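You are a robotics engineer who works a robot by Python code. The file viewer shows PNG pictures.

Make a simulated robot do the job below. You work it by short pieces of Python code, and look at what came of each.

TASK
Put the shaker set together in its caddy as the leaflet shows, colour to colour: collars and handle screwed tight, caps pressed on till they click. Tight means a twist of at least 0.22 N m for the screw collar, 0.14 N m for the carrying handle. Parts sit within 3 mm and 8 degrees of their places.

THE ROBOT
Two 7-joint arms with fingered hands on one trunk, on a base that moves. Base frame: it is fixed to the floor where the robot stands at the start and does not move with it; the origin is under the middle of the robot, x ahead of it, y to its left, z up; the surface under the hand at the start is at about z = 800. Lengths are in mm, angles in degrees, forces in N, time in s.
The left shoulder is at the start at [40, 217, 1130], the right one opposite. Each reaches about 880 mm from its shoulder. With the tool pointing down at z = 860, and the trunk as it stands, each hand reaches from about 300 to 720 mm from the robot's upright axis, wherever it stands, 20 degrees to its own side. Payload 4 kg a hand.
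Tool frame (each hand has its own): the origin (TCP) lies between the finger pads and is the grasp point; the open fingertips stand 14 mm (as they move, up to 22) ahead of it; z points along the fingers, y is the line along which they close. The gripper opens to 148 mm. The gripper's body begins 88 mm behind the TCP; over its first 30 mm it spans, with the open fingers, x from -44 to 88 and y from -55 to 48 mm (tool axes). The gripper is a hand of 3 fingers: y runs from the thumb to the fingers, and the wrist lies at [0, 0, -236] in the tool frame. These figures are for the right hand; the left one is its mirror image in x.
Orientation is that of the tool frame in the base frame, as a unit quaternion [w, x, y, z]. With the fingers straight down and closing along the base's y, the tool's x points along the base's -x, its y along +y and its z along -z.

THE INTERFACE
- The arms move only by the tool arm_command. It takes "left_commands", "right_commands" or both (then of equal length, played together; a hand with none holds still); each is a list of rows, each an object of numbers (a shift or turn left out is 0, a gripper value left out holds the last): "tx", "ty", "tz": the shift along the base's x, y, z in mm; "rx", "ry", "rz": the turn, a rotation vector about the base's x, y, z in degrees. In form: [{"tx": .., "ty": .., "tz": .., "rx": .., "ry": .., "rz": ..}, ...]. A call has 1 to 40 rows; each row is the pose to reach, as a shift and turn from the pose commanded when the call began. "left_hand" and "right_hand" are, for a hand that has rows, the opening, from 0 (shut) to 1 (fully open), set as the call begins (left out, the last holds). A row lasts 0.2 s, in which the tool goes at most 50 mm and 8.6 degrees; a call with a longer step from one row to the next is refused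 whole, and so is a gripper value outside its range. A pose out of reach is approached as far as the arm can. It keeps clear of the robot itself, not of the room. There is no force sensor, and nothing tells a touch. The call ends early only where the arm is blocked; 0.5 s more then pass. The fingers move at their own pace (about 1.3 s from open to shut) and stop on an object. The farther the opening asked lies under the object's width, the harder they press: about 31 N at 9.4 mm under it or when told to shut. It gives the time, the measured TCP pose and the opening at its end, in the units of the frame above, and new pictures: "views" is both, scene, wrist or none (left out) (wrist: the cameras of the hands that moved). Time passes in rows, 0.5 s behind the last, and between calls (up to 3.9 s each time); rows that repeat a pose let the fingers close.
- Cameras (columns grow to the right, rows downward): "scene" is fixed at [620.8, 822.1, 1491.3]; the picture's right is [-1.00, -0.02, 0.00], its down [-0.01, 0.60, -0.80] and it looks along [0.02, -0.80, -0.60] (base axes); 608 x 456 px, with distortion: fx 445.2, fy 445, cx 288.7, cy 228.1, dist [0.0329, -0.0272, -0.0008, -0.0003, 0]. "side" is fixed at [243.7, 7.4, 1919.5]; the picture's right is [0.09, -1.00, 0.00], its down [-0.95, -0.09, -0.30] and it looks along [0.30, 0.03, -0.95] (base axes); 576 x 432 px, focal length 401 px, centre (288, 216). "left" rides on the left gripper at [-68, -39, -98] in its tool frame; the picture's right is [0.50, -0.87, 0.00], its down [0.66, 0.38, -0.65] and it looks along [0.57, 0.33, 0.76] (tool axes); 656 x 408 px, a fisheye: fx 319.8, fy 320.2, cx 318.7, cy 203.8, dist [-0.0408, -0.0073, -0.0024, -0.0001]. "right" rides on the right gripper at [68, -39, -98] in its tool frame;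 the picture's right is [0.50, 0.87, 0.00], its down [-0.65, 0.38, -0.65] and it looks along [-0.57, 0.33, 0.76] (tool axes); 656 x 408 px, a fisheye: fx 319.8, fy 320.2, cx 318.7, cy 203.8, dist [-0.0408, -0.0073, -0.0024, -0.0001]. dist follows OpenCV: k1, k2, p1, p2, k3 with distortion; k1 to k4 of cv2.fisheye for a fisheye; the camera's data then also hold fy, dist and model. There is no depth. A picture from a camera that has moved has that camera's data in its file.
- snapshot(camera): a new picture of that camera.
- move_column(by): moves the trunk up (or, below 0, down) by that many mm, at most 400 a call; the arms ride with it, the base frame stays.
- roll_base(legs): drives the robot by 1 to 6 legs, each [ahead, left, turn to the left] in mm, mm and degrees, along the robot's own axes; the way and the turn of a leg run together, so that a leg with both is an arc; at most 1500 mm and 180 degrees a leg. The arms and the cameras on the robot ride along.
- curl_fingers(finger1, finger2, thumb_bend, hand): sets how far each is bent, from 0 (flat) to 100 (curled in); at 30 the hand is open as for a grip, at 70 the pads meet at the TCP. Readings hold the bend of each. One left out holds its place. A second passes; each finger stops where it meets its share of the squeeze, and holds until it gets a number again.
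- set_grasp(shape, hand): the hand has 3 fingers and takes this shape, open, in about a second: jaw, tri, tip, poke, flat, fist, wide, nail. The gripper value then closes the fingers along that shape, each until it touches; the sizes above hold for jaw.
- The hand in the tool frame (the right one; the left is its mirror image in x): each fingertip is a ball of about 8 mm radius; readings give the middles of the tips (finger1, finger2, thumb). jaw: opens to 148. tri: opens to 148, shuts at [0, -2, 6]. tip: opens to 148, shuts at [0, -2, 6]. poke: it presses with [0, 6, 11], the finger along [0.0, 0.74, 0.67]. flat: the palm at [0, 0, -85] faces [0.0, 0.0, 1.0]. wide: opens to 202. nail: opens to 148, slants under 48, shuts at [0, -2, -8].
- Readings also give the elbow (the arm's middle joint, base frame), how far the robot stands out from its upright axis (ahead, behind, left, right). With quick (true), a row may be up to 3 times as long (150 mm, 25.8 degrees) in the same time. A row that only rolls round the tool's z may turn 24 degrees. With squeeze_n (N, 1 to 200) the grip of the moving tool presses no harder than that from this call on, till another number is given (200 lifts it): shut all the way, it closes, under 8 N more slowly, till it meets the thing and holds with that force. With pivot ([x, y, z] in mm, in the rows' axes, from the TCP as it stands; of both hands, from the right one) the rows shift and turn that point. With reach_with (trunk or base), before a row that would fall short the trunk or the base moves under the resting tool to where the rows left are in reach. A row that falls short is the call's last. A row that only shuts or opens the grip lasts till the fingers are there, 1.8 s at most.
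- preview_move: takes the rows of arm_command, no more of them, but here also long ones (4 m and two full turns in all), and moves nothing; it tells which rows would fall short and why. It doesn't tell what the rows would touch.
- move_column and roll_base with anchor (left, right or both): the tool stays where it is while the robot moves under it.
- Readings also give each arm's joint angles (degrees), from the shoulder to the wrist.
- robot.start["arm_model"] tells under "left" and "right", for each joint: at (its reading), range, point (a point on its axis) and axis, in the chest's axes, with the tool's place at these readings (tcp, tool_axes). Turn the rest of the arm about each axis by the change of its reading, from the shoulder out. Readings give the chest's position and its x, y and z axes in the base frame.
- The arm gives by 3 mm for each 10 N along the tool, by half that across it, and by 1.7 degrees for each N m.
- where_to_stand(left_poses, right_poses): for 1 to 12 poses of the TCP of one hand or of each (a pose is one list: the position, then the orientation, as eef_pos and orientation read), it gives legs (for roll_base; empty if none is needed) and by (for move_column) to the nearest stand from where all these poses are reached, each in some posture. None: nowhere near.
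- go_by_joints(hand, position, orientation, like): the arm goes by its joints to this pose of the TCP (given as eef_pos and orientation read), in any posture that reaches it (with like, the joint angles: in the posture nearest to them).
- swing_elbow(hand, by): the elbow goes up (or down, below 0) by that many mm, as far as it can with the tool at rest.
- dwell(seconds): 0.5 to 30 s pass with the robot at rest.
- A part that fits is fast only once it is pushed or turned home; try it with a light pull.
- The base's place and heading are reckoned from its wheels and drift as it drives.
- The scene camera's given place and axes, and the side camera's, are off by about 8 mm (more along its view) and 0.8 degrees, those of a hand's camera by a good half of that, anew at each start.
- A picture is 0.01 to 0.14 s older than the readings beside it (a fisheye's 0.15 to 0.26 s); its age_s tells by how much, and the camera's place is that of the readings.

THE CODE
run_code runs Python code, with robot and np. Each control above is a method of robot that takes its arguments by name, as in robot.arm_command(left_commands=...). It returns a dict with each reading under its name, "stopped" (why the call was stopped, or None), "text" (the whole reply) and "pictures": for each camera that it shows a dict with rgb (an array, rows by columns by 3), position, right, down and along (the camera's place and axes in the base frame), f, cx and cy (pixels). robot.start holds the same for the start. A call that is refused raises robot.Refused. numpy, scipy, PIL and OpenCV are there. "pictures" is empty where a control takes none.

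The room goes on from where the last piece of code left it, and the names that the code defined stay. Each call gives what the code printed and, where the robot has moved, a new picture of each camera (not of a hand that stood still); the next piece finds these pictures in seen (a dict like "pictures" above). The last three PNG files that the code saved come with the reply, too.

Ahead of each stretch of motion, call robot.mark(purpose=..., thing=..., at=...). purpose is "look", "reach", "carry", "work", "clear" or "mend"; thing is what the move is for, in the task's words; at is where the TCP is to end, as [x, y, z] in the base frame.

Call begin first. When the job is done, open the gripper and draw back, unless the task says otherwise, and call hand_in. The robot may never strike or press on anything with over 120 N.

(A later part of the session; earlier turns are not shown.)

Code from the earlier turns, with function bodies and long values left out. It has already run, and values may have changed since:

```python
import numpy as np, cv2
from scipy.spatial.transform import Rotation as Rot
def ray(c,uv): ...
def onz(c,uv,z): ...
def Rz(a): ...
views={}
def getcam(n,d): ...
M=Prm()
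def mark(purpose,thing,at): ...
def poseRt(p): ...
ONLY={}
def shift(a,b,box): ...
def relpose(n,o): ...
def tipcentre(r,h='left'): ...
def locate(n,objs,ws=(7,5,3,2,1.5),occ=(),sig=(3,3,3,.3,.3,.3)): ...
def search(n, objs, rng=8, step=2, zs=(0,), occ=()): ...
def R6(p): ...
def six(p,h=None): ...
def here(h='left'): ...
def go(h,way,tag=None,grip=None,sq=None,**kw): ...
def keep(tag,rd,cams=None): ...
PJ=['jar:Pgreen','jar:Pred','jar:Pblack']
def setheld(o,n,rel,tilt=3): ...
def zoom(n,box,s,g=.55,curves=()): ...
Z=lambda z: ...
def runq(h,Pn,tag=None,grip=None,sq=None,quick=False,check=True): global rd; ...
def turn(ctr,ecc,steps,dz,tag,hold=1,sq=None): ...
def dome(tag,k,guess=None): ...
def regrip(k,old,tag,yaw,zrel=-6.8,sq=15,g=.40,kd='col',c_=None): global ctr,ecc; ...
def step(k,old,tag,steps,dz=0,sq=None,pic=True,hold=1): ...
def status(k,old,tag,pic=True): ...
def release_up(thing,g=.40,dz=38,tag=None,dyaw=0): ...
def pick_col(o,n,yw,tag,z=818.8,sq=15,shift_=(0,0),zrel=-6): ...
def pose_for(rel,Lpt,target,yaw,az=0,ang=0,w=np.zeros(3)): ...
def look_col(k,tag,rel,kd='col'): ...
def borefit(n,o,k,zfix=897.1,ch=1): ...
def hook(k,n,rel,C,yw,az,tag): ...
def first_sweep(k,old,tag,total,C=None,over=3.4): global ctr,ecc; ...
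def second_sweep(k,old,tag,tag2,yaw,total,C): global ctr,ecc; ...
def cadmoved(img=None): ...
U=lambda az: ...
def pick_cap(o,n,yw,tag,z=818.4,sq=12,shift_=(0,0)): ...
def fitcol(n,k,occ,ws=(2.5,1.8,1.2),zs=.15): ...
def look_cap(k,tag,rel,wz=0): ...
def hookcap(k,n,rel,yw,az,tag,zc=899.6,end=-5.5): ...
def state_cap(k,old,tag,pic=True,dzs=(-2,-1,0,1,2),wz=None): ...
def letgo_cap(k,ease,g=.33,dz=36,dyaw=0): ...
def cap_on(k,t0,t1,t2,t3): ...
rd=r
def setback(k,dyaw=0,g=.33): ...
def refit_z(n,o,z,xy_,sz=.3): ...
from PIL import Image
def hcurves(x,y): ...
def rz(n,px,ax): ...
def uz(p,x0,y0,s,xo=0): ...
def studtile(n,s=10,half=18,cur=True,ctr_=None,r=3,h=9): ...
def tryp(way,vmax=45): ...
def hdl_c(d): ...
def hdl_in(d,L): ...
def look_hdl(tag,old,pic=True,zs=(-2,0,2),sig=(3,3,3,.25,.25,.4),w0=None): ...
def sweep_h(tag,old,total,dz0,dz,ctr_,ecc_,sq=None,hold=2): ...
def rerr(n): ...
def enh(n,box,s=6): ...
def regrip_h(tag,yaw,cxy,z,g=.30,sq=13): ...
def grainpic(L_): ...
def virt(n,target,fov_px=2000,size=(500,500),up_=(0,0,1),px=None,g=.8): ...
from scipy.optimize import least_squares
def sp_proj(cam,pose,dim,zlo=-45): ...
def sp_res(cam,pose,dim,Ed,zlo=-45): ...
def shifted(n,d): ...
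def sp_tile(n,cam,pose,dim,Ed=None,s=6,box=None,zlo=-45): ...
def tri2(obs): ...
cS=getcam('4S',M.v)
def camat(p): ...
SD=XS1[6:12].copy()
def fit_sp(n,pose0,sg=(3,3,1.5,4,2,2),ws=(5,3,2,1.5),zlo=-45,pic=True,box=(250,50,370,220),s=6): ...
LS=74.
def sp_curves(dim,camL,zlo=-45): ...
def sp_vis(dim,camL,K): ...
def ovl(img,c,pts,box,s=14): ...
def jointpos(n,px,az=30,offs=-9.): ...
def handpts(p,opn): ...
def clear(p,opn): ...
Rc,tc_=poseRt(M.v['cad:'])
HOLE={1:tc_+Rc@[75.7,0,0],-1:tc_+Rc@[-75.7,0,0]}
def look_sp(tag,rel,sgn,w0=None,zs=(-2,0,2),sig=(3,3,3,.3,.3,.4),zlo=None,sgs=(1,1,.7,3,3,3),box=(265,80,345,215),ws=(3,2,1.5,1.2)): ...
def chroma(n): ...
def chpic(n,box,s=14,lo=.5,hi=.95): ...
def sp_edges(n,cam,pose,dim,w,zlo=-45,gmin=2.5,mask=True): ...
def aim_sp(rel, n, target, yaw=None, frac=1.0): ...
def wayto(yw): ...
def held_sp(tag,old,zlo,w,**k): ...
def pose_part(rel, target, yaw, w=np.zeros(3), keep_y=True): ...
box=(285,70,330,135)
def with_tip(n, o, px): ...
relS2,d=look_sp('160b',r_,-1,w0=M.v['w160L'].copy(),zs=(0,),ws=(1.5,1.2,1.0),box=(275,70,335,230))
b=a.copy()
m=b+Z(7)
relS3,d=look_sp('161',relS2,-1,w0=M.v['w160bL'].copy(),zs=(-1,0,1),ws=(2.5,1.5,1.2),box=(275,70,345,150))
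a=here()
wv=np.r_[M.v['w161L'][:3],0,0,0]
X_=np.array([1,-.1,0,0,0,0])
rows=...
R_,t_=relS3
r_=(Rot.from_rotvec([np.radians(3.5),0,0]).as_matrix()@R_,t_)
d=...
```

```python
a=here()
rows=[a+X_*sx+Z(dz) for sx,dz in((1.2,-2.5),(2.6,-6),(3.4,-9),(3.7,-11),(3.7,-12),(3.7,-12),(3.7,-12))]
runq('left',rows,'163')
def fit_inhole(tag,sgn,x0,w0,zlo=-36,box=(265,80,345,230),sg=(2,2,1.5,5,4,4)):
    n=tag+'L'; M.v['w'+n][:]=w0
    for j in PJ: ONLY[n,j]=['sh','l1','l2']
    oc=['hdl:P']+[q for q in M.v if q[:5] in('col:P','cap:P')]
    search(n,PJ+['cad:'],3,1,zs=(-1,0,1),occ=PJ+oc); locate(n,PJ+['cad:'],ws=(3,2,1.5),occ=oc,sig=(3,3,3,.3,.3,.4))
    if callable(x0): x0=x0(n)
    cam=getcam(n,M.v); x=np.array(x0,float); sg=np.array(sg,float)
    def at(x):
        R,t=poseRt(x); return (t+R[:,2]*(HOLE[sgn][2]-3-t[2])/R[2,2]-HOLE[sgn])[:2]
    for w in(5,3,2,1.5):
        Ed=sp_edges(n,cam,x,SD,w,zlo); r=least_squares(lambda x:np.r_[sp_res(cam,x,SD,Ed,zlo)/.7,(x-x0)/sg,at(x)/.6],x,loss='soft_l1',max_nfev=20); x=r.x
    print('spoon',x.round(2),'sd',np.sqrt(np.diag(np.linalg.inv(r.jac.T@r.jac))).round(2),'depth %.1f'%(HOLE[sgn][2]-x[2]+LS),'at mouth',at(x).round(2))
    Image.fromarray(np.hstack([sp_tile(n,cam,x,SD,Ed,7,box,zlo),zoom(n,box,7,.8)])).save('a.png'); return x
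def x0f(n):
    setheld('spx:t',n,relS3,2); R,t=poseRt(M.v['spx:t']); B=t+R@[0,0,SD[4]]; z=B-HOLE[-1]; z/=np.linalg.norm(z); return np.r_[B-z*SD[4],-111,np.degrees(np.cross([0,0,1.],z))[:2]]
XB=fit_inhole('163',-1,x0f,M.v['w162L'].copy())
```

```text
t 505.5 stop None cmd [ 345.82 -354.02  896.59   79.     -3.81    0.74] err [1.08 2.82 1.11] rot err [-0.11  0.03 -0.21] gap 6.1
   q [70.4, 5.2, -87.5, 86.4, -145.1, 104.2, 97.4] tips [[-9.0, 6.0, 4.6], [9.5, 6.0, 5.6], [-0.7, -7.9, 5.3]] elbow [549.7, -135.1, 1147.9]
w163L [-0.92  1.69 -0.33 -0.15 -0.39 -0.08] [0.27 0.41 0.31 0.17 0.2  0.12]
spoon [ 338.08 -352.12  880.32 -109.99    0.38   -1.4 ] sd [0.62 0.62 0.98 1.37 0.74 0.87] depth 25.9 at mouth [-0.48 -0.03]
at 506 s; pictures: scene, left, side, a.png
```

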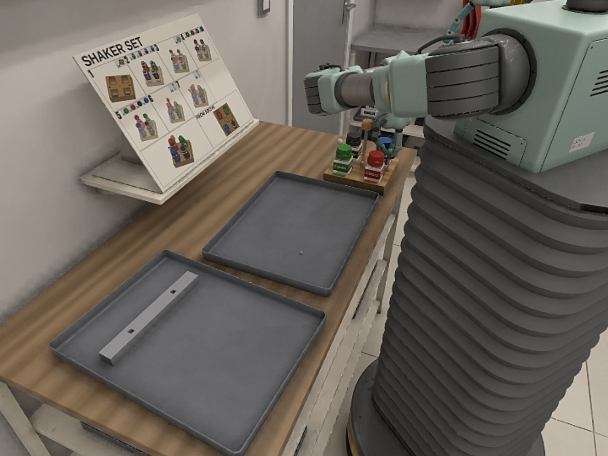

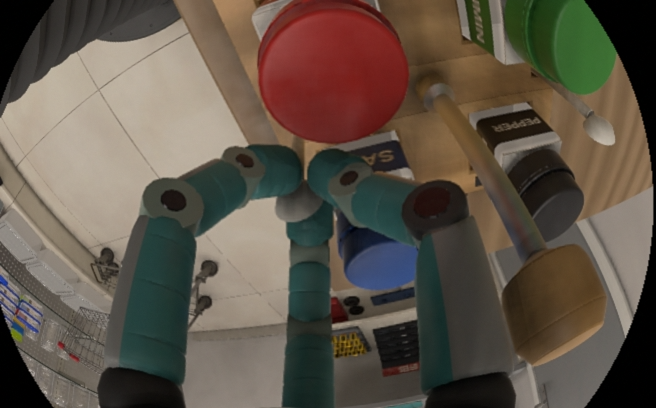

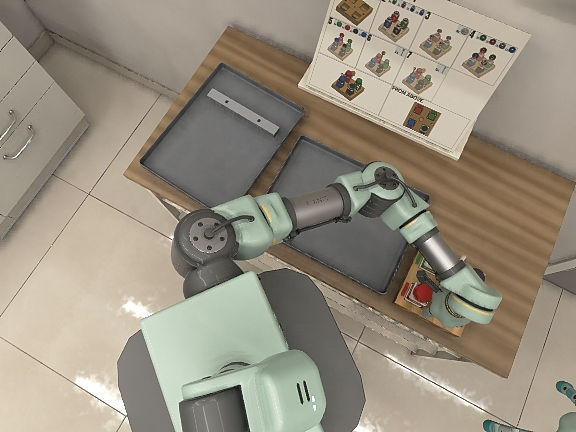

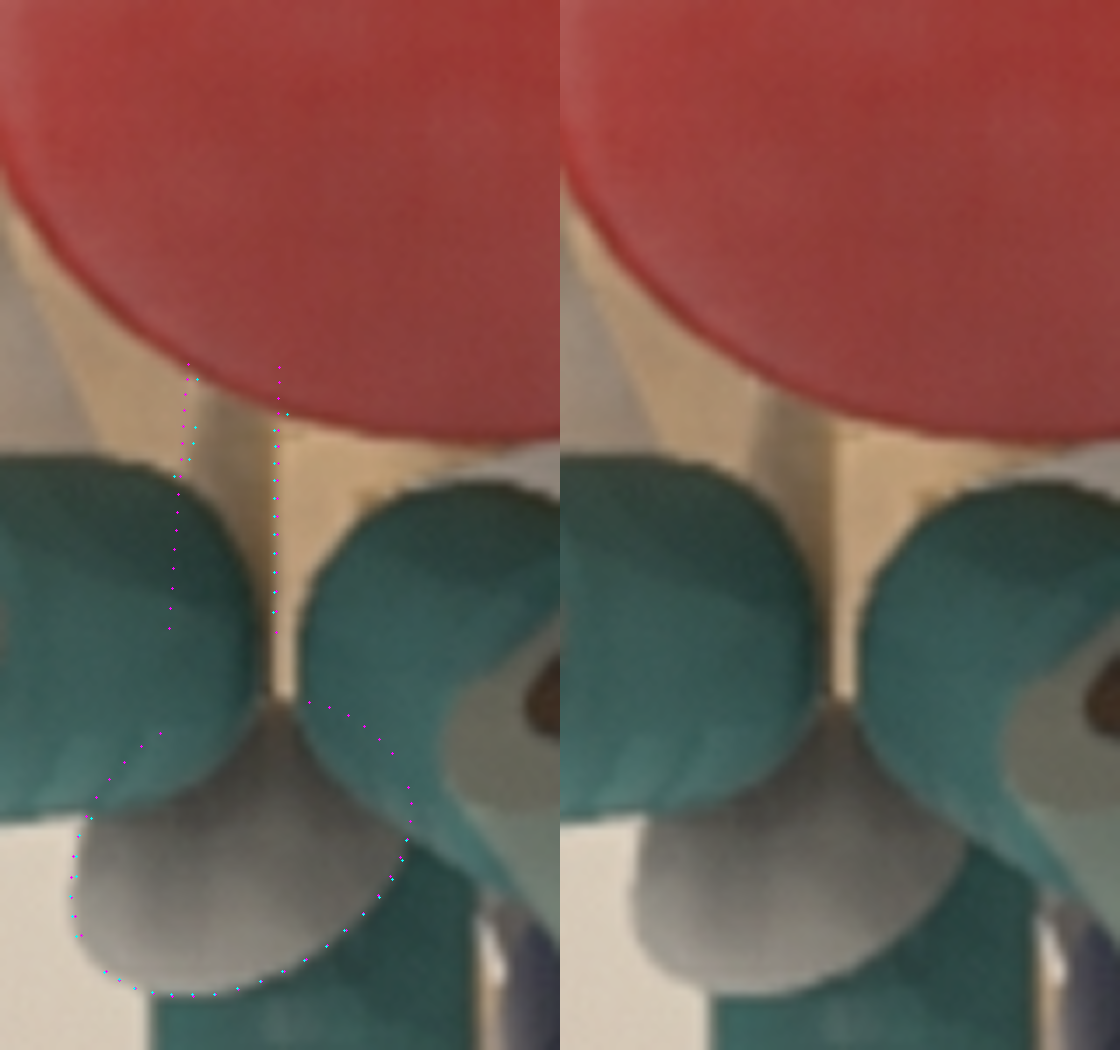

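```python
a=here(); wv=np.r_[M.v['w163L'][:3],0,0,0]
st=[(0,0),(-.3,.5),(-1.2,3),(-2.4,9),(-3,17),(-4.5,26),(-10,37),(-17,48),(-21,55),(-22,57)]
for sx,dz in st[2:]: print(sx,dz,clear(a+wv+X_*sx+Z(dz),.35))
rows=[a+X_*sx+Z(dz) for sx,dz in st]; rows+=[rows[-1]]*2
mark('clear','spoon',rows[-1]); runq('left',rows,'164',grip=.15)
XB=fit_inhole('164',-1,np.r_[HOLE[-1][:2],880,-111,0,0],M.v['w163L'].copy(),zlo=-42,box=(290,60,390,200))
```

```text
-1.2 3 {'knob': 4.4, 'shaft': 12.4, 'red': 8.3, 'blue': 7.4}
-2.4 9 {'knob': 3.8, 'shaft': 13.3, 'red': 10.0, 'blue': 10.5}
-3 17 {'knob': 2.7, 'shaft': 13.7, 'red': 13.1, 'blue': 13.3}
-4.5 26 {'knob': 3.8, 'shaft': 16.2, 'red': 17.4, 'blue': 17.5}
-10 37 {'knob': 8.1, 'shaft': 24.9}
-17 48 {'knob': 14.5}
-21 55 {'knob': 20.0}
-22 57 {'knob': 21.7}
t 508.9 stop None cmd [ 323.82 -351.82  953.59   79.     -3.81    0.74] err [1.38 1.82 1.41] rot err [-0.12 -0.13 -0.21] gap 21.3
   q [76.1, 3.4, -85.9, 90.2, -142.5, 109.9, 99.6] tips [[-15.5, 10.1, 6.1], [16.1, 10.8, 6.3], [-0.3, -18.6, 5.9]] elbow [539.8, -152.8, 1183.6]
w164L [ 0.81  2.69 -0.02 -0.06 -0.21 -0.16] [0.55 0.46 0.57 0.21 0.21 0.12]
spoon [ 340.14 -352.07  880.7  -127.2     1.47    1.83] sd [0.38 0.55 1.42 1.74 1.2  0.66] depth 25.5 at mouth [-1.32  1.01]
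at 509 s; pictures: scene, left, side, a.png
```

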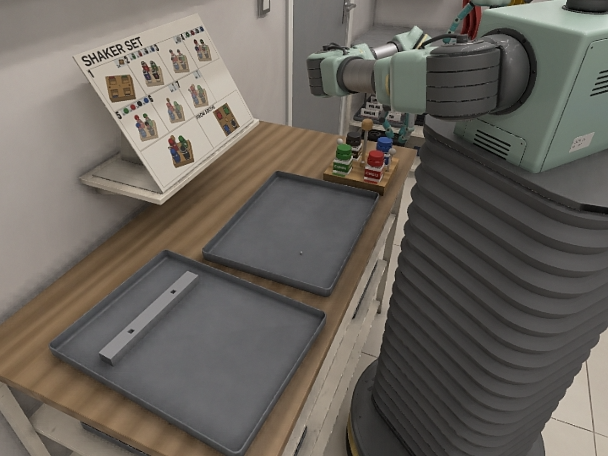

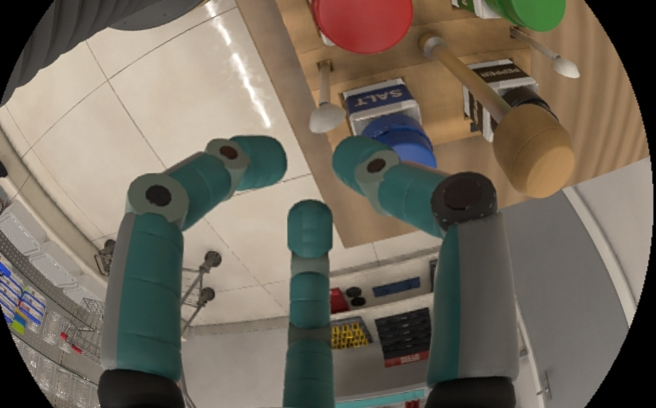

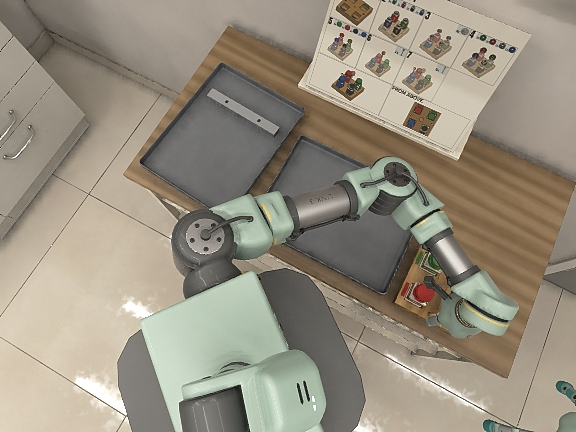

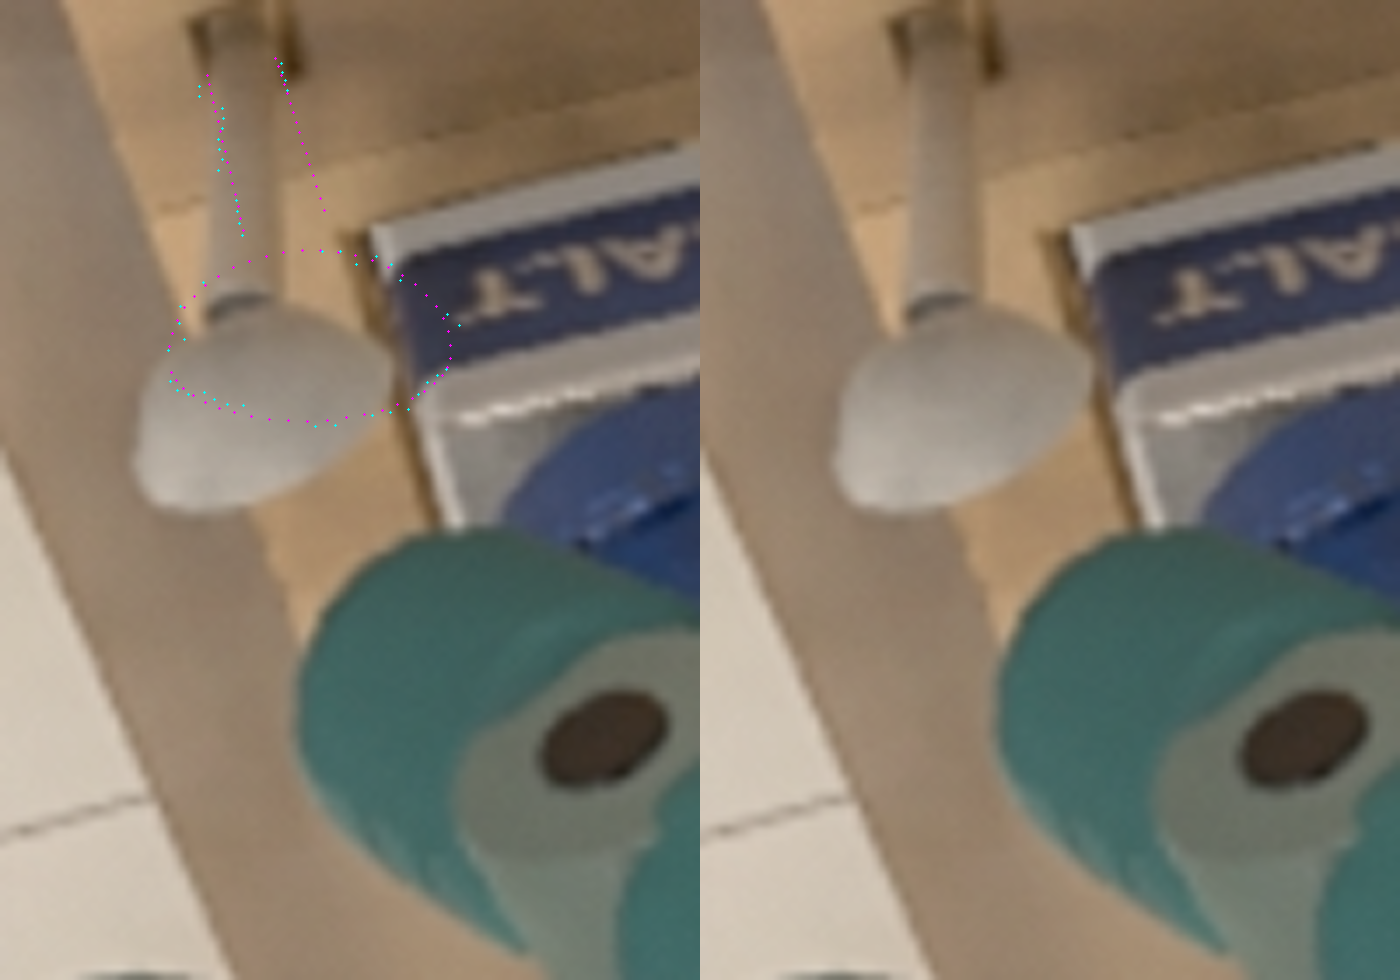

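```python
n='164L'; cam=getcam(n,M.v)
def init_from(n,px,sgn,z=891.5,yaw=-111):
    B=np.ravel(onz(getcam(n,M.v),np.array(px,float),z)); zz=B-HOLE[sgn]; zz/=np.linalg.norm(zz); return np.r_[B-zz*SD[4],yaw,np.degrees(np.cross([0,0,1.],zz))[:2]]
x0=init_from(n,(327,117),-1); print(x0)
XB=fit_inhole('164',-1,x0,M.v['w164L'].copy(),zlo=-42,box=(290,50,370,150),sg=(3,3,3,8,5,5))
im1=np.array(Image.open('a.png'))
for tg_,px in (('163',(598,128)),('160',(558,81))):
    x0=init_from(tg_+'L',px,1,yaw=-114); print(x0)
    XA=fit_inhole(tg_,1,x0,M.v['w'+tg_+'L'].copy(),zlo=-30,box=(px[0]-55,px[1]-60,px[0]+25,px[1]+40),sg=(3,3,3,8,5,5))
    im1=np.vstack([im1,np.array(Image.open('a.png'))]) if tg_=='163' else im1
Image.fromarray(im1).save('a.png')
```

```text
[ 333.83 -355.75  880.27 -111.      4.71   -7.06]
w164L [ 0.81  2.69 -0.02 -0.06 -0.21 -0.16] [0.55 0.46 0.57 0.21 0.21 0.12]
spoon [ 333.82 -354.    879.63 -106.74    2.78   -6.42] sd [0.38 0.6  1.54 1.25 0.86 0.72] depth 26.6 at mouth [-0.31  0.22]
[ 479.88 -417.07  880.23 -114.      6.59    1.13]
w163L [-0.88  1.46 -0.26 -0.14 -0.31 -0.05] [0.26 0.37 0.31 0.16 0.2  0.11]
spoon [ 481.1  -416.02  880.91 -114.78    4.35    3.35] sd [0.7  1.13 0.93 1.2  1.37 0.94] depth 25.3 at mouth [-0.86 -0.59]
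[ 480.64 -417.21  880.23 -114.      6.76    2.03]
w160L [-0.59  1.45 -0.25 -0.12 -0.36 -0.26] [0.52 0.39 0.49 0.19 0.21 0.13]
spoon [ 483.21 -418.51  877.54 -114.49    6.91    5.98] sd [0.83 1.25 1.55 1.31 1.69 1.24] depth 28.7 at mouth [-0.81 -1.13]
at 509 s; pictures: a.png
```

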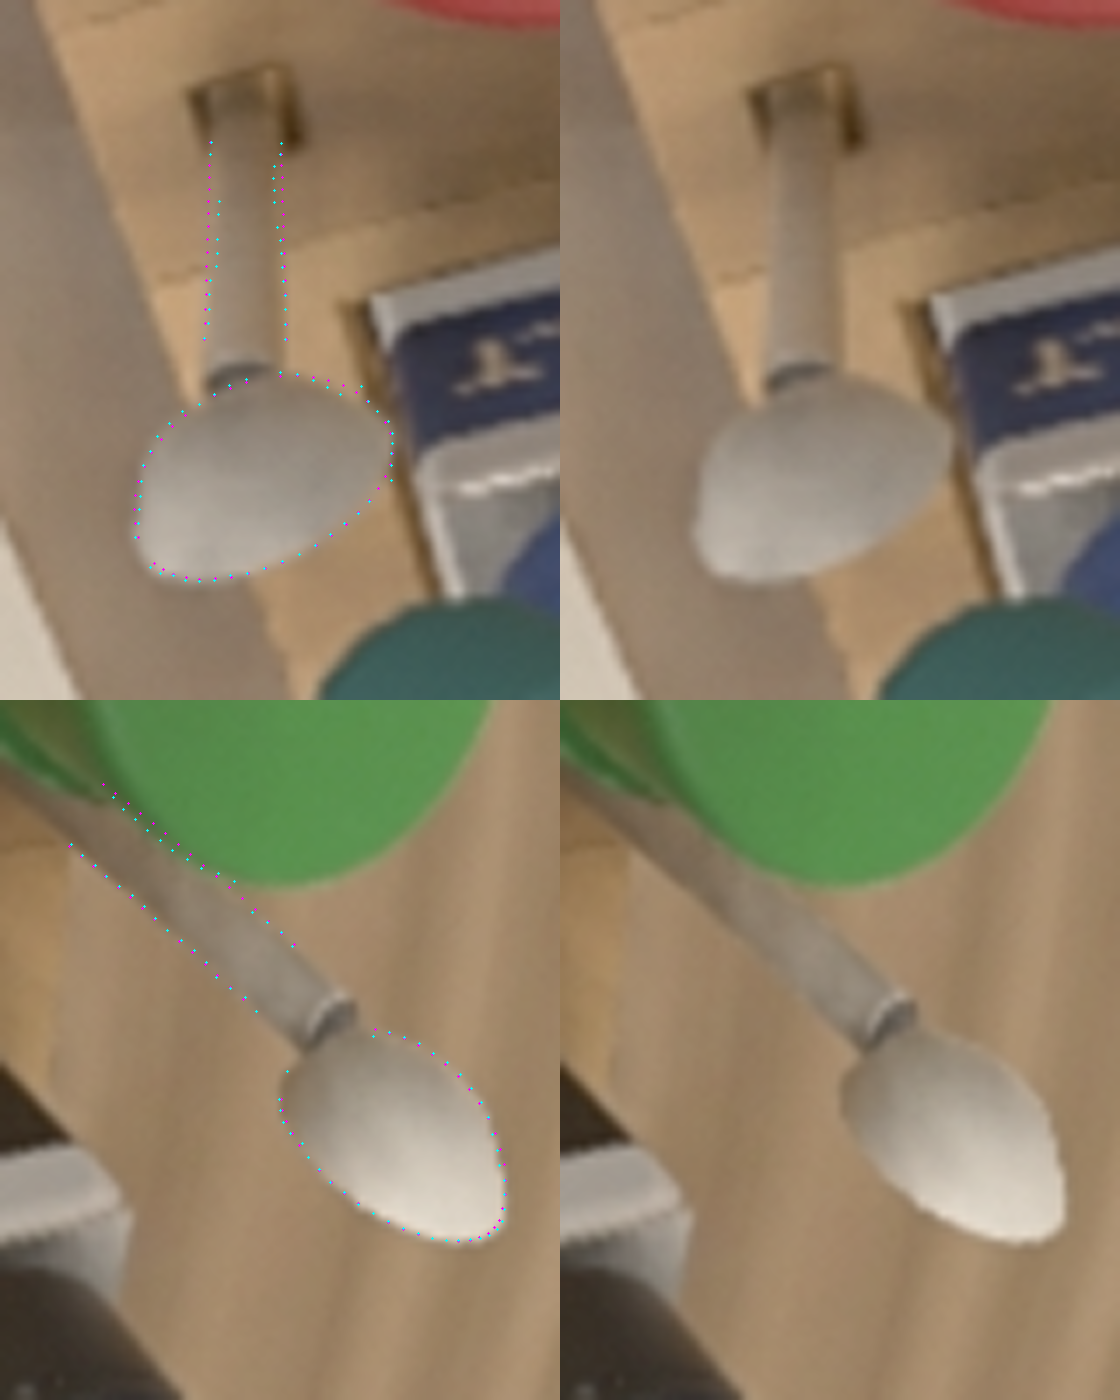

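```python
def joint_sp(VS,x00,zl,sgw=.35,sg0=(4,4,4,8,6,6),ws=(4,3,2,1.5),s=4):
    k=len(VS); x0=np.r_[x00,np.zeros(3*k)]; x=x0.copy(); sg=np.r_[sg0,np.full(3*k,sgw)]
    for w in ws:
        Es=[sp_edges(n,shifted(n,x[6+3*i:9+3*i]),x[:6],SD,w,zl[i]) for i,n in enumerate(VS)]
        f=lambda x:np.r_[np.concatenate([sp_res(shifted(n,x[6+3*i:9+3*i]),x[:6],SD,Es[i],zl[i]) for i,n in enumerate(VS)])/.7,(x-x0)/sg]
        r=least_squares(f,x,loss='soft_l1',max_nfev=15); x=r.x
    print(x[:6].round(2),'sd',np.sqrt(np.diag(np.linalg.inv(r.jac.T@r.jac)))[:6].round(2),x[6:].round(1))
    Image.fromarray(np.hstack([sp_tile(n,shifted(n,x[6+3*i:9+3*i]),x[:6],SD,Es[i],s,zlo=zl[i]) for i,n in enumerate(VS)])).save('h1.png'); return x[:6]
USECH=0
XA=joint_sp(['155L','160L','162L','163L','164L'],np.r_[480.5,-414.8,881,-114,3,2],[-40,-42,-34,-30,-42])
R,t=poseRt(XA)
for nm,z_ in(('bottom',-LS),('mouth',HOLE[1][2]-t[2]),('middle',-26),('bowl',11.35)): print(nm,(Rc.T@(t+R@[0,0,z_]-HOLE[1])).round(2))
S164=robot.snapshot(camera='scene')['pictures']['scene']['rgb']
RB,tB=poseRt(XB)
pts=[t+R@[0,0,11.35],tB+RB@[0,0,11.35],np.r_[M.v['cad:'][:2],977],*[M.v['cap:P'+k][:3] for k in('green','red','black','blue')],HOLE[-1]]
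Image.fromarray(ovl(S164,cS,pts,(320,105,420,195),11)).save('h2.png')
```

```text
[ 480.67 -414.73  882.11 -116.59    2.01    1.78] sd [0.24 0.29 0.28 0.48 0.48 0.42] [-0.1 -0.1 -0.  -0.   0.1 -0.   0.  -0.1  0.   0.3  0.1  0.  -0.1 -0.1 -0. ]
bottom [ -0.25  -0.8  -24.  ]
mouth [ 0.76 -1.29  0.05]
middle [ 1.77 -1.77 23.94]
bowl [ 3.34 -2.52 61.25]
at 509 s; pictures: h1.png, h2.png
```

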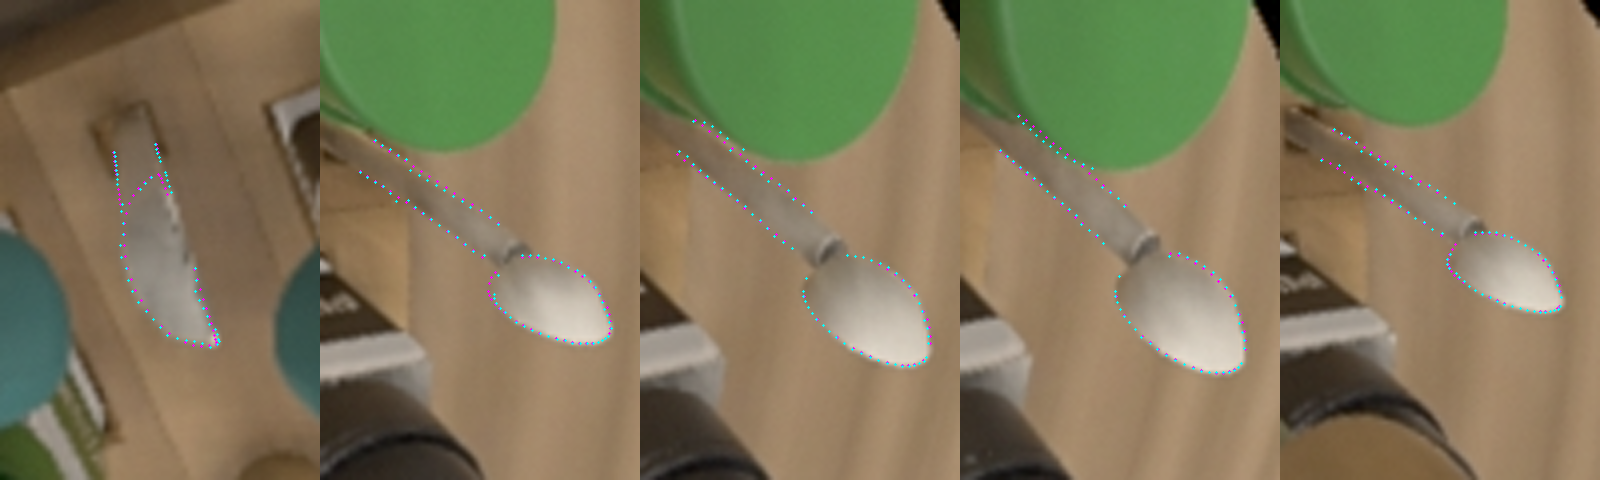

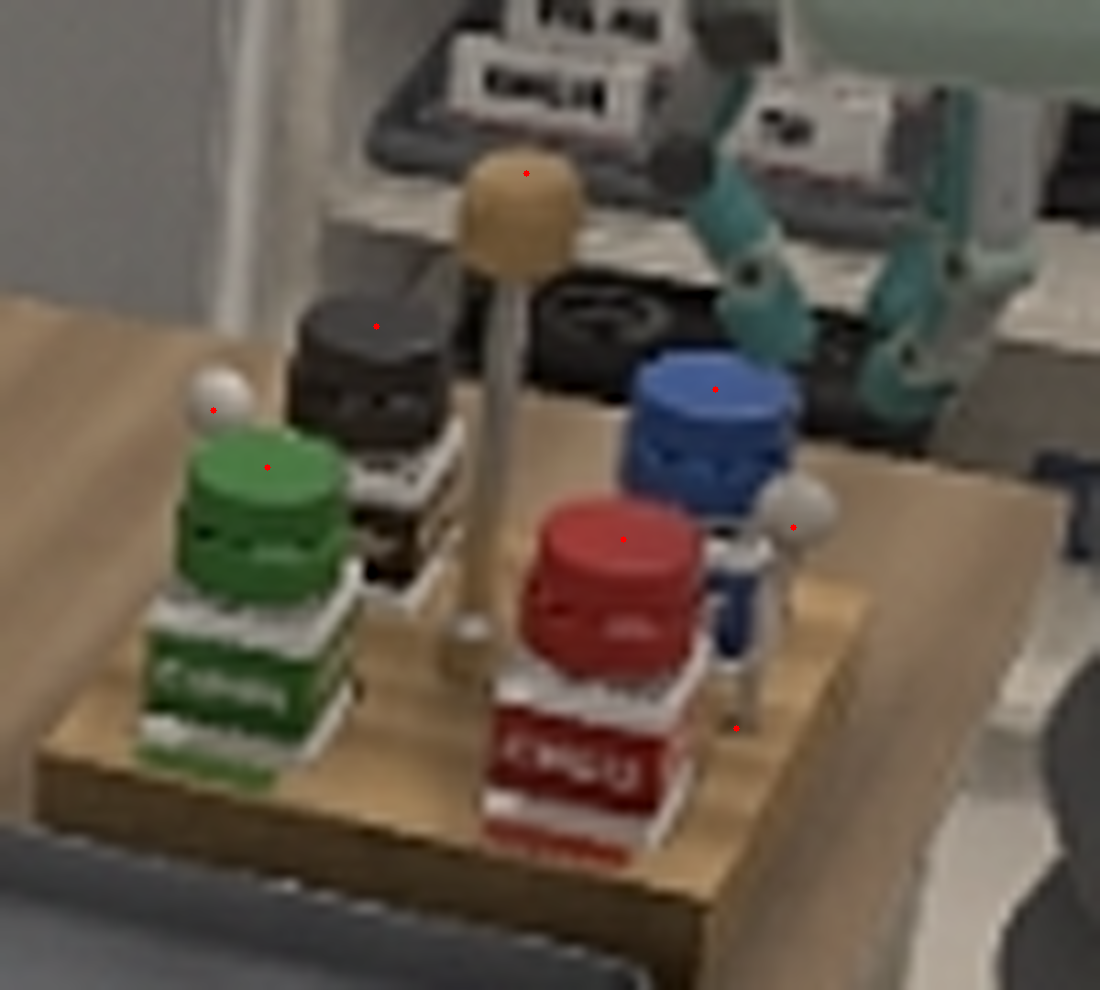

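```python
x0=init_from('164L',(327,117),-1,z=893.4,yaw=-109)
XB=fit_inhole('164',-1,x0,M.v['w164L'].copy(),zlo=-42,box=(290,50,370,150),sg=(3,3,.3,8,5,5))
HR={1:HOLE[1]+[-.42,0,0],-1:HOLE[-1]+[-.45,.3,0]}
for sgn,X in((1,XA),(-1,XB)):
    R,t=poseRt(X); print(sgn,'bowl offset local',(Rc.T@(t+R@[0,0,11.35]-HR[sgn])).round(1),'facing',X[3].round(1))
ex=Rc[:,0]; ey=Rc[:,1]
def cagepose(sgn,loc,zt,yaw,out,side=0):
    # tips' centre at hole+loc (caddy axes), height zt; hand leaning outward by out and toward +y by side
    v=np.cross([0,0,1.],sgn*ex)*out+np.cross([0,0,1.],ey)*side; p=np.r_[0,0,0,yaw,v[:2]]
    p[:3]=np.r_[(HR[sgn]+ex*loc[0]+ey*loc[1])[:2],zt]-R6(p)@[0,0,5.7]; return p
for yw in (96.8,90):
  for out in (0,6,10,14):
    for zt in (894,897):
        p=cagepose(-1,(1.2,1.6),zt,yw,out); q=cagepose(-1,(-2,-1),zt,yw,out)
        print(yw,out,zt,'cage',clear(p,.15),'entry',clear(q,.45))
```

```text
w164L [ 0.81  2.69 -0.02 -0.06 -0.21 -0.16] [0.55 0.46 0.57 0.21 0.21 0.12]
spoon [ 334.45 -353.14  882.07 -106.27    1.25   -6.22] sd [0.14 0.16 0.31 1.17 0.44 0.48] depth 24.2 at mouth [ 0.4  -0.22]
1 bowl offset local [ 3.7 -2.4 61.3] facing -116.6
-1 bowl offset local [-4.9 -4.2 61.1] facing -106.3
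96.8 0 894 cage {'knob': 16.8, 'red': -1.2, 'blue': 1.1} entry {'knob': 17.0, 'red': -0.8, 'blue': 0.8}
96.8 0 897 cage {'knob': 16.7, 'red': 0.1, 'blue': 2.2} entry {'knob': 16.5, 'red': 0.5, 'blue': 2.0}
96.8 6 894 cage {'knob': 21.1, 'red': 0.0, 'blue': 2.3} entry {'knob': 20.9, 'red': 0.6, 'blue': 2.2}
96.8 6 897 cage {'knob': 20.6, 'red': 1.9, 'blue': 3.3} entry {'knob': 20.2, 'red': 2.6, 'blue': 3.2}
96.8 10 894 cage {'knob': 23.6, 'red': 1.1, 'blue': 3.1} entry {'knob': 23.3, 'red': 2.0, 'blue': 3.1}
96.8 10 897 cage {'knob': 23.0, 'red': 3.2, 'blue': 4.0} entry {'knob': 22.8, 'red': 4.2, 'blue': 4.0}
96.8 14 894 cage {'red': 2.3, 'blue': 3.9} entry {'red': 3.4, 'blue': 4.0}
96.8 14 897 cage {'red': 4.6, 'blue': 4.7} entry {'red': 5.7, 'blue': 4.8}
90 0 894 cage {'knob': 12.4, 'shaft': 21.9, 'red': 2.1, 'blue': 4.3} entry {'knob': 12.4, 'shaft': 21.4, 'red': 3.0, 'blue': 4.9}
90 0 897 cage {'knob': 12.1, 'shaft': 21.9, 'red': 3.1, 'blue': 5.2} entry {'knob': 11.7, 'shaft': 21.4, 'red': 4.0, 'blue': 5.8}
90 6 894 cage {'knob': 16.7, 'red': 3.0, 'blue': 5.5} entry {'knob': 16.2, 'red': 4.1, 'blue': 6.2}
90 6 897 cage {'knob': 16.0, 'red': 4.6, 'blue': 6.2} entry {'knob': 15.4, 'red': 5.6, 'blue': 6.9}
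90 10 894 cage {'knob': 19.1, 'red': 3.9, 'blue': 6.3} entry {'knob': 18.5, 'red': 5.1, 'blue': 7.1}
90 10 897 cage {'knob': 18.5, 'red': 5.7, 'blue': 6.9} entry {'knob': 18.0, 'red': 7.0, 'blue': 7.7}
90 14 894 cage {'knob': 21.8, 'red': 5.0, 'blue': 7.0} entry {'knob': 21.5, 'red': 6.4, 'blue': 7.9}
90 14 897 cage {'knob': 21.4, 'red': 7.0, 'blue': 7.5} entry {'knob': 21.3, 'red': 8.4, 'blue': 8.4}
at 509 s; pictures: a.png
```

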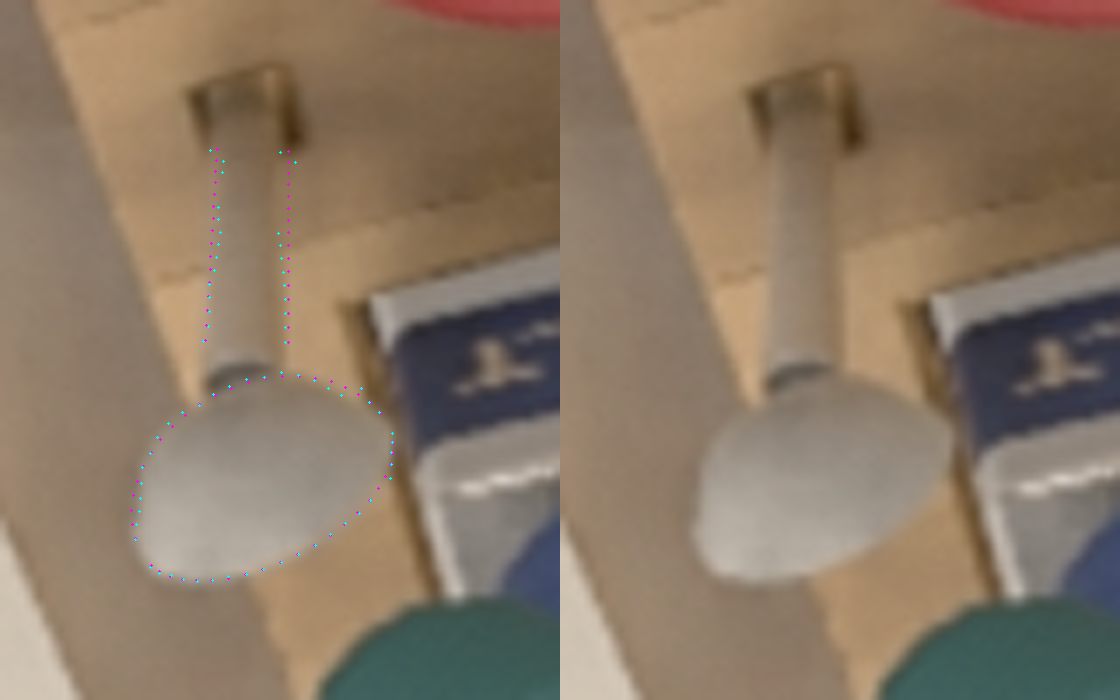

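```python
def bowlpts(X):
    R,t=poseRt(X); rs,ox,b,c,zc,dep=SD; P=[]
    for ph in np.linspace(0,np.pi/2,10):
        for th in np.linspace(0,2*np.pi,40,endpoint=False):
            P.append([ox-dep*np.sin(ph),b*np.cos(ph)*np.cos(th),zc+c*np.cos(ph)*np.sin(th)]); P.append([ox,b*np.cos(ph)*np.cos(th),zc+c*np.cos(ph)*np.sin(th)])
    return np.array(P)@R.T+t
def gaps(p,rho,X):
    B=bowlpts(X); p=six(p); Q=Rot.from_rotvec(np.radians([p[4],p[5],0])).as_matrix()@Rz(p[3]); out=[]
    for az in(30,150,-90):
        P=np.array([[(rho+17*s)*np.cos(np.radians(az)),(rho+17*s)*np.sin(np.radians(az)),-5.7+14*s] for s in np.linspace(0,1,6)])@Q.T+p[:3]
        out.append(round(float(np.linalg.norm(P[:,None]-B[None],axis=2).min()-8),1))
    return out
YC=94.; q=cagepose(-1,(-3,-1.8),895.5,YC,10); p=cagepose(-1,(1.0,1.8),895.5,YC,10)
for dz in (20,12,6,0): print(dz,gaps(q+Z(dz),19.6,XB),clear(q+Z(dz),.45))
UP=np.r_[(HR[-1]+ex*.7+ey*.7)[:2],882.1,-108,0,0]
for rho in(14.5,13.7,13): print(rho,'upright',gaps(p,rho,UP),'leaning',gaps(p,rho,XB))
print(clear(p,.15),clear(p,.45))
WB=np.array([-0.3,2.2,-0.3,0,0,0])
mark('mend','spoon',q-WB)
go('left',[tuple(q-WB+Z(28)),tuple(q-WB)],tag='165',grip=.16,vmax=14,hold=2)
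XB=fit_inhole('165',-1,XB,np.r_[WB[:3],0,0,0],zlo=-36,box=(260,100,370,230),sg=(1.5,1.5,.3,4,2,2)); print(tipcentre(rd))
print(gaps(here()+np.r_[M.v['w165L'][:3],0,0,0],19.6,XB))
```

```text
20 [12.5, 9.3, 16.7] {'knob': 21.1, 'red': 16.2, 'blue': 13.8}
12 [8.5, 5.3, 11.6] {'knob': 21.1, 'red': 11.9, 'blue': 10.4}
6 [6.7, 5.0, 8.7] {'knob': 21.1, 'red': 8.8, 'blue': 8.2}
0 [6.2, 5.3, 6.8] {'knob': 21.5, 'red': 4.8, 'blue': 5.7}
14.5 upright [1.2, 1.6, 0.3] leaning [3.5, -2.8, 7.3]
13.7 upright [0.4, 0.8, -0.4] leaning [2.9, -3.5, 6.6]
13 upright [-0.1, 0.1, -1.1] leaning [2.4, -4.2, 6.0]
{'knob': 21.6, 'red': 3.0, 'blue': 4.9} {'knob': 19.8, 'red': 2.4, 'blue': 3.2}
t 510.6 stop None cmd [ 335.29 -353.74  901.41   94.     -3.95   -9.19] err [0.41 1.54 1.09] rot err [-0.11 -0.05 -0.1 ] gap 22.8
   q [76.4, -1.1, -96.6, 85.3, -145.8, 107.3, 118.8] tips [[-17.4, 9.3, 5.7], [16.7, 9.6, 6.1], [0.1, -20.1, 5.5]] elbow [513.3, -163.8, 1179.7]
w165L [-0.34  2.26  0.43 -0.22 -0.32  0.18] [0.26 0.37 0.38 0.19 0.19 0.1 ]
spoon [ 333.98 -352.89  881.92 -105.9     0.52   -6.12] sd [0.11 0.26 0.32 1.15 0.64 0.35] depth 24.3 at mouth [-0.19 -0.65]
(array([-0.26, -0.41]), np.float64(19.69544954145477), np.float64(5.766666666666667))
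[5.8, 5.5, 7.2]
at 511 s; pictures: scene, left, side, a.png
```

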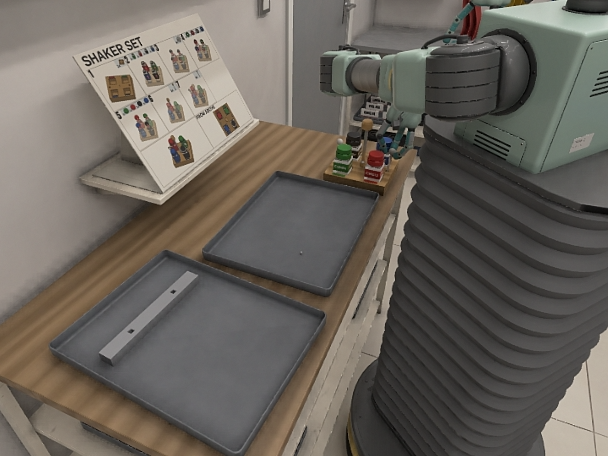

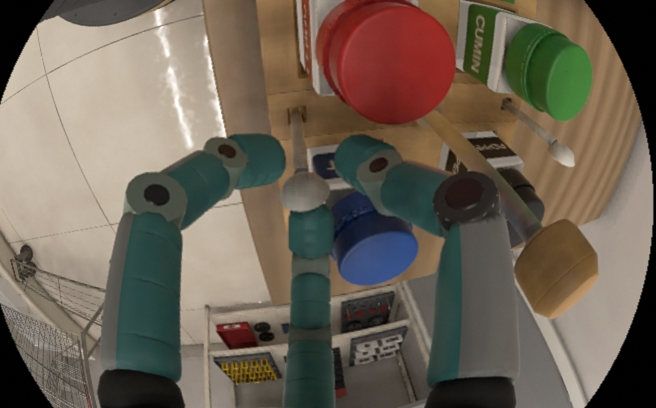

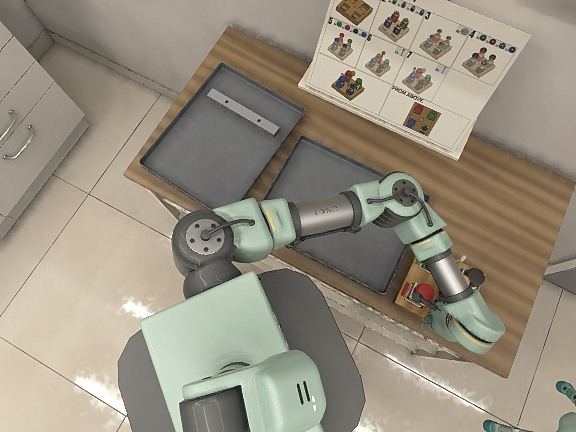

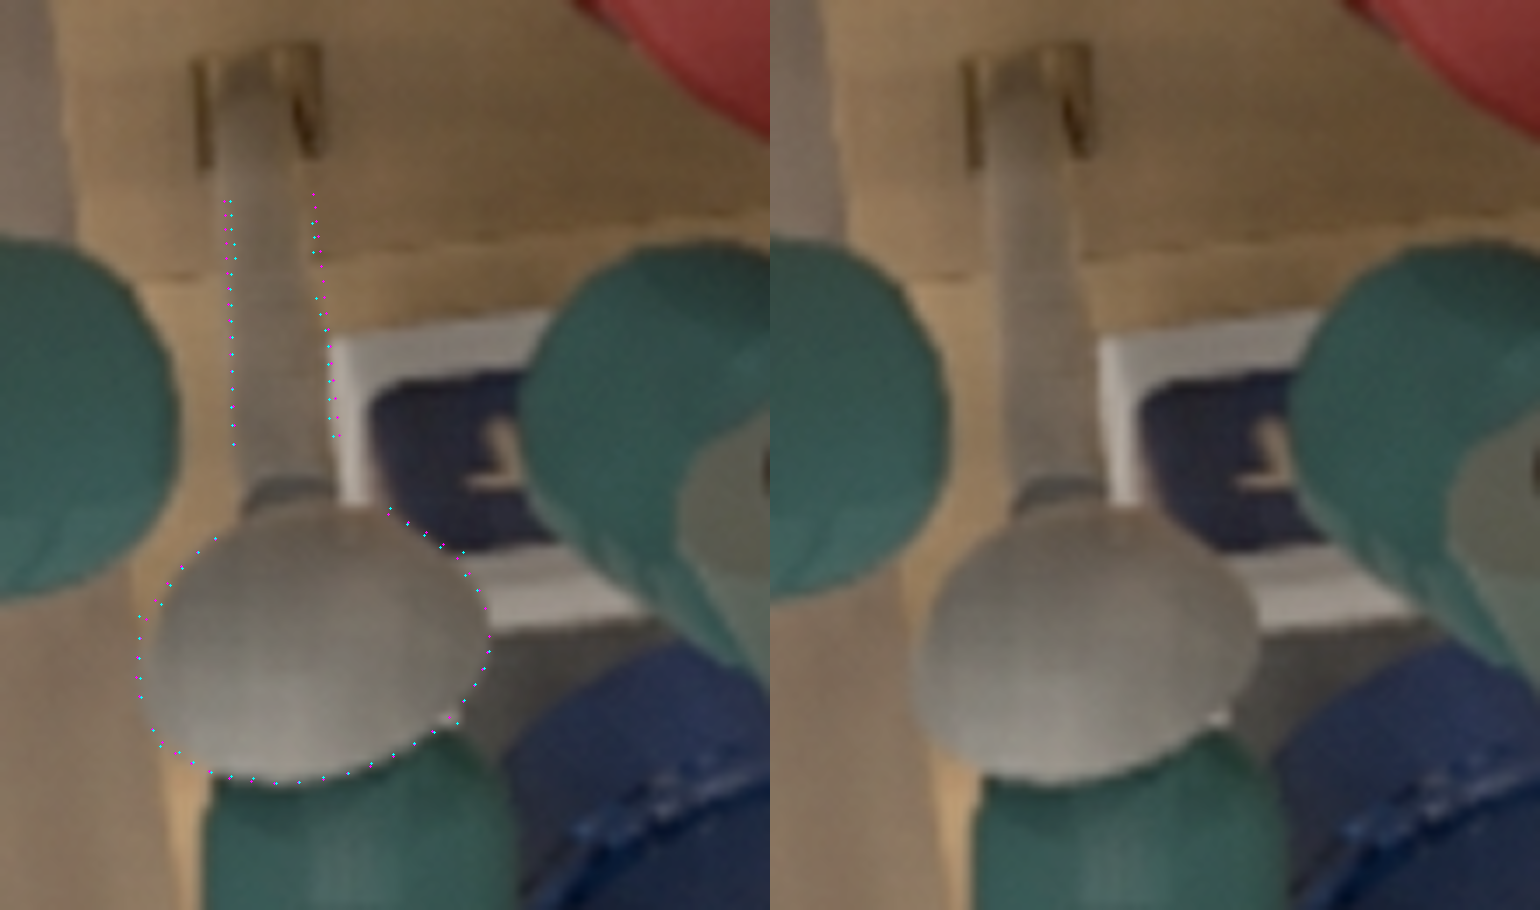

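```python
a=here(); dl=np.r_[ex*4.6+ey*3.4,0,0,0]
mark('mend','spoon',a+dl)
runq('left',[a,a,a+dl*.15,a+dl*.4,a+dl*.65,a+dl*.87,a+dl,a+dl,a+dl,a+dl],'166',grip=.087,sq=1.5)
XB2=fit_inhole('166',-1,np.r_[HR[-1][:2],882,-108,0,0],M.v['w165L'].copy(),zlo=-36,box=(250,100,360,230),sg=(2,2,.3,6,3,3)); print(tipcentre(rd))
R,t=poseRt(XB2); print('bowl offset local',(Rc.T@(t+R@[0,0,11.35]-HR[-1])).round(1),gaps(here()+np.r_[M.v['w166L'][:3],0,0,0],tipcentre(rd)[1],XB2))
```

```text
t 513.2 stop None cmd [ 340.85 -352.43  901.41   94.     -3.95   -9.19] err [1.35 1.33 0.59] rot err [-0.11 -0.05 -0.1 ] gap 11.3
   q [76.4, -0.2, -96.6, 85.9, -145.8, 107.1, 118.7] tips [[-12.6, 7.6, 6.0], [13.0, 6.6, 6.2], [0.2, -14.1, 6.6]] elbow [520.4, -161.9, 1180.8]
w166L [-1.24  2.43  0.61 -0.15 -0.31  0.36] [0.21 0.39 0.43 0.18 0.18 0.1 ]
spoon [ 340.29 -353.55  882.05 -131.53    2.06    2.58] sd [0.12 0.32 0.3  1.47 0.68 0.41] depth 24.2 at mouth [-1.91  0.1 ]
(array([-0.06,  0.37]), np.float64(14.472435026922447), np.float64(6.266666666666666))
bowl offset local [ 2.3 -1.7 61.2] [1.5, -0.3, 3.0]
at 513 s; pictures: scene, left, side, a.png
```

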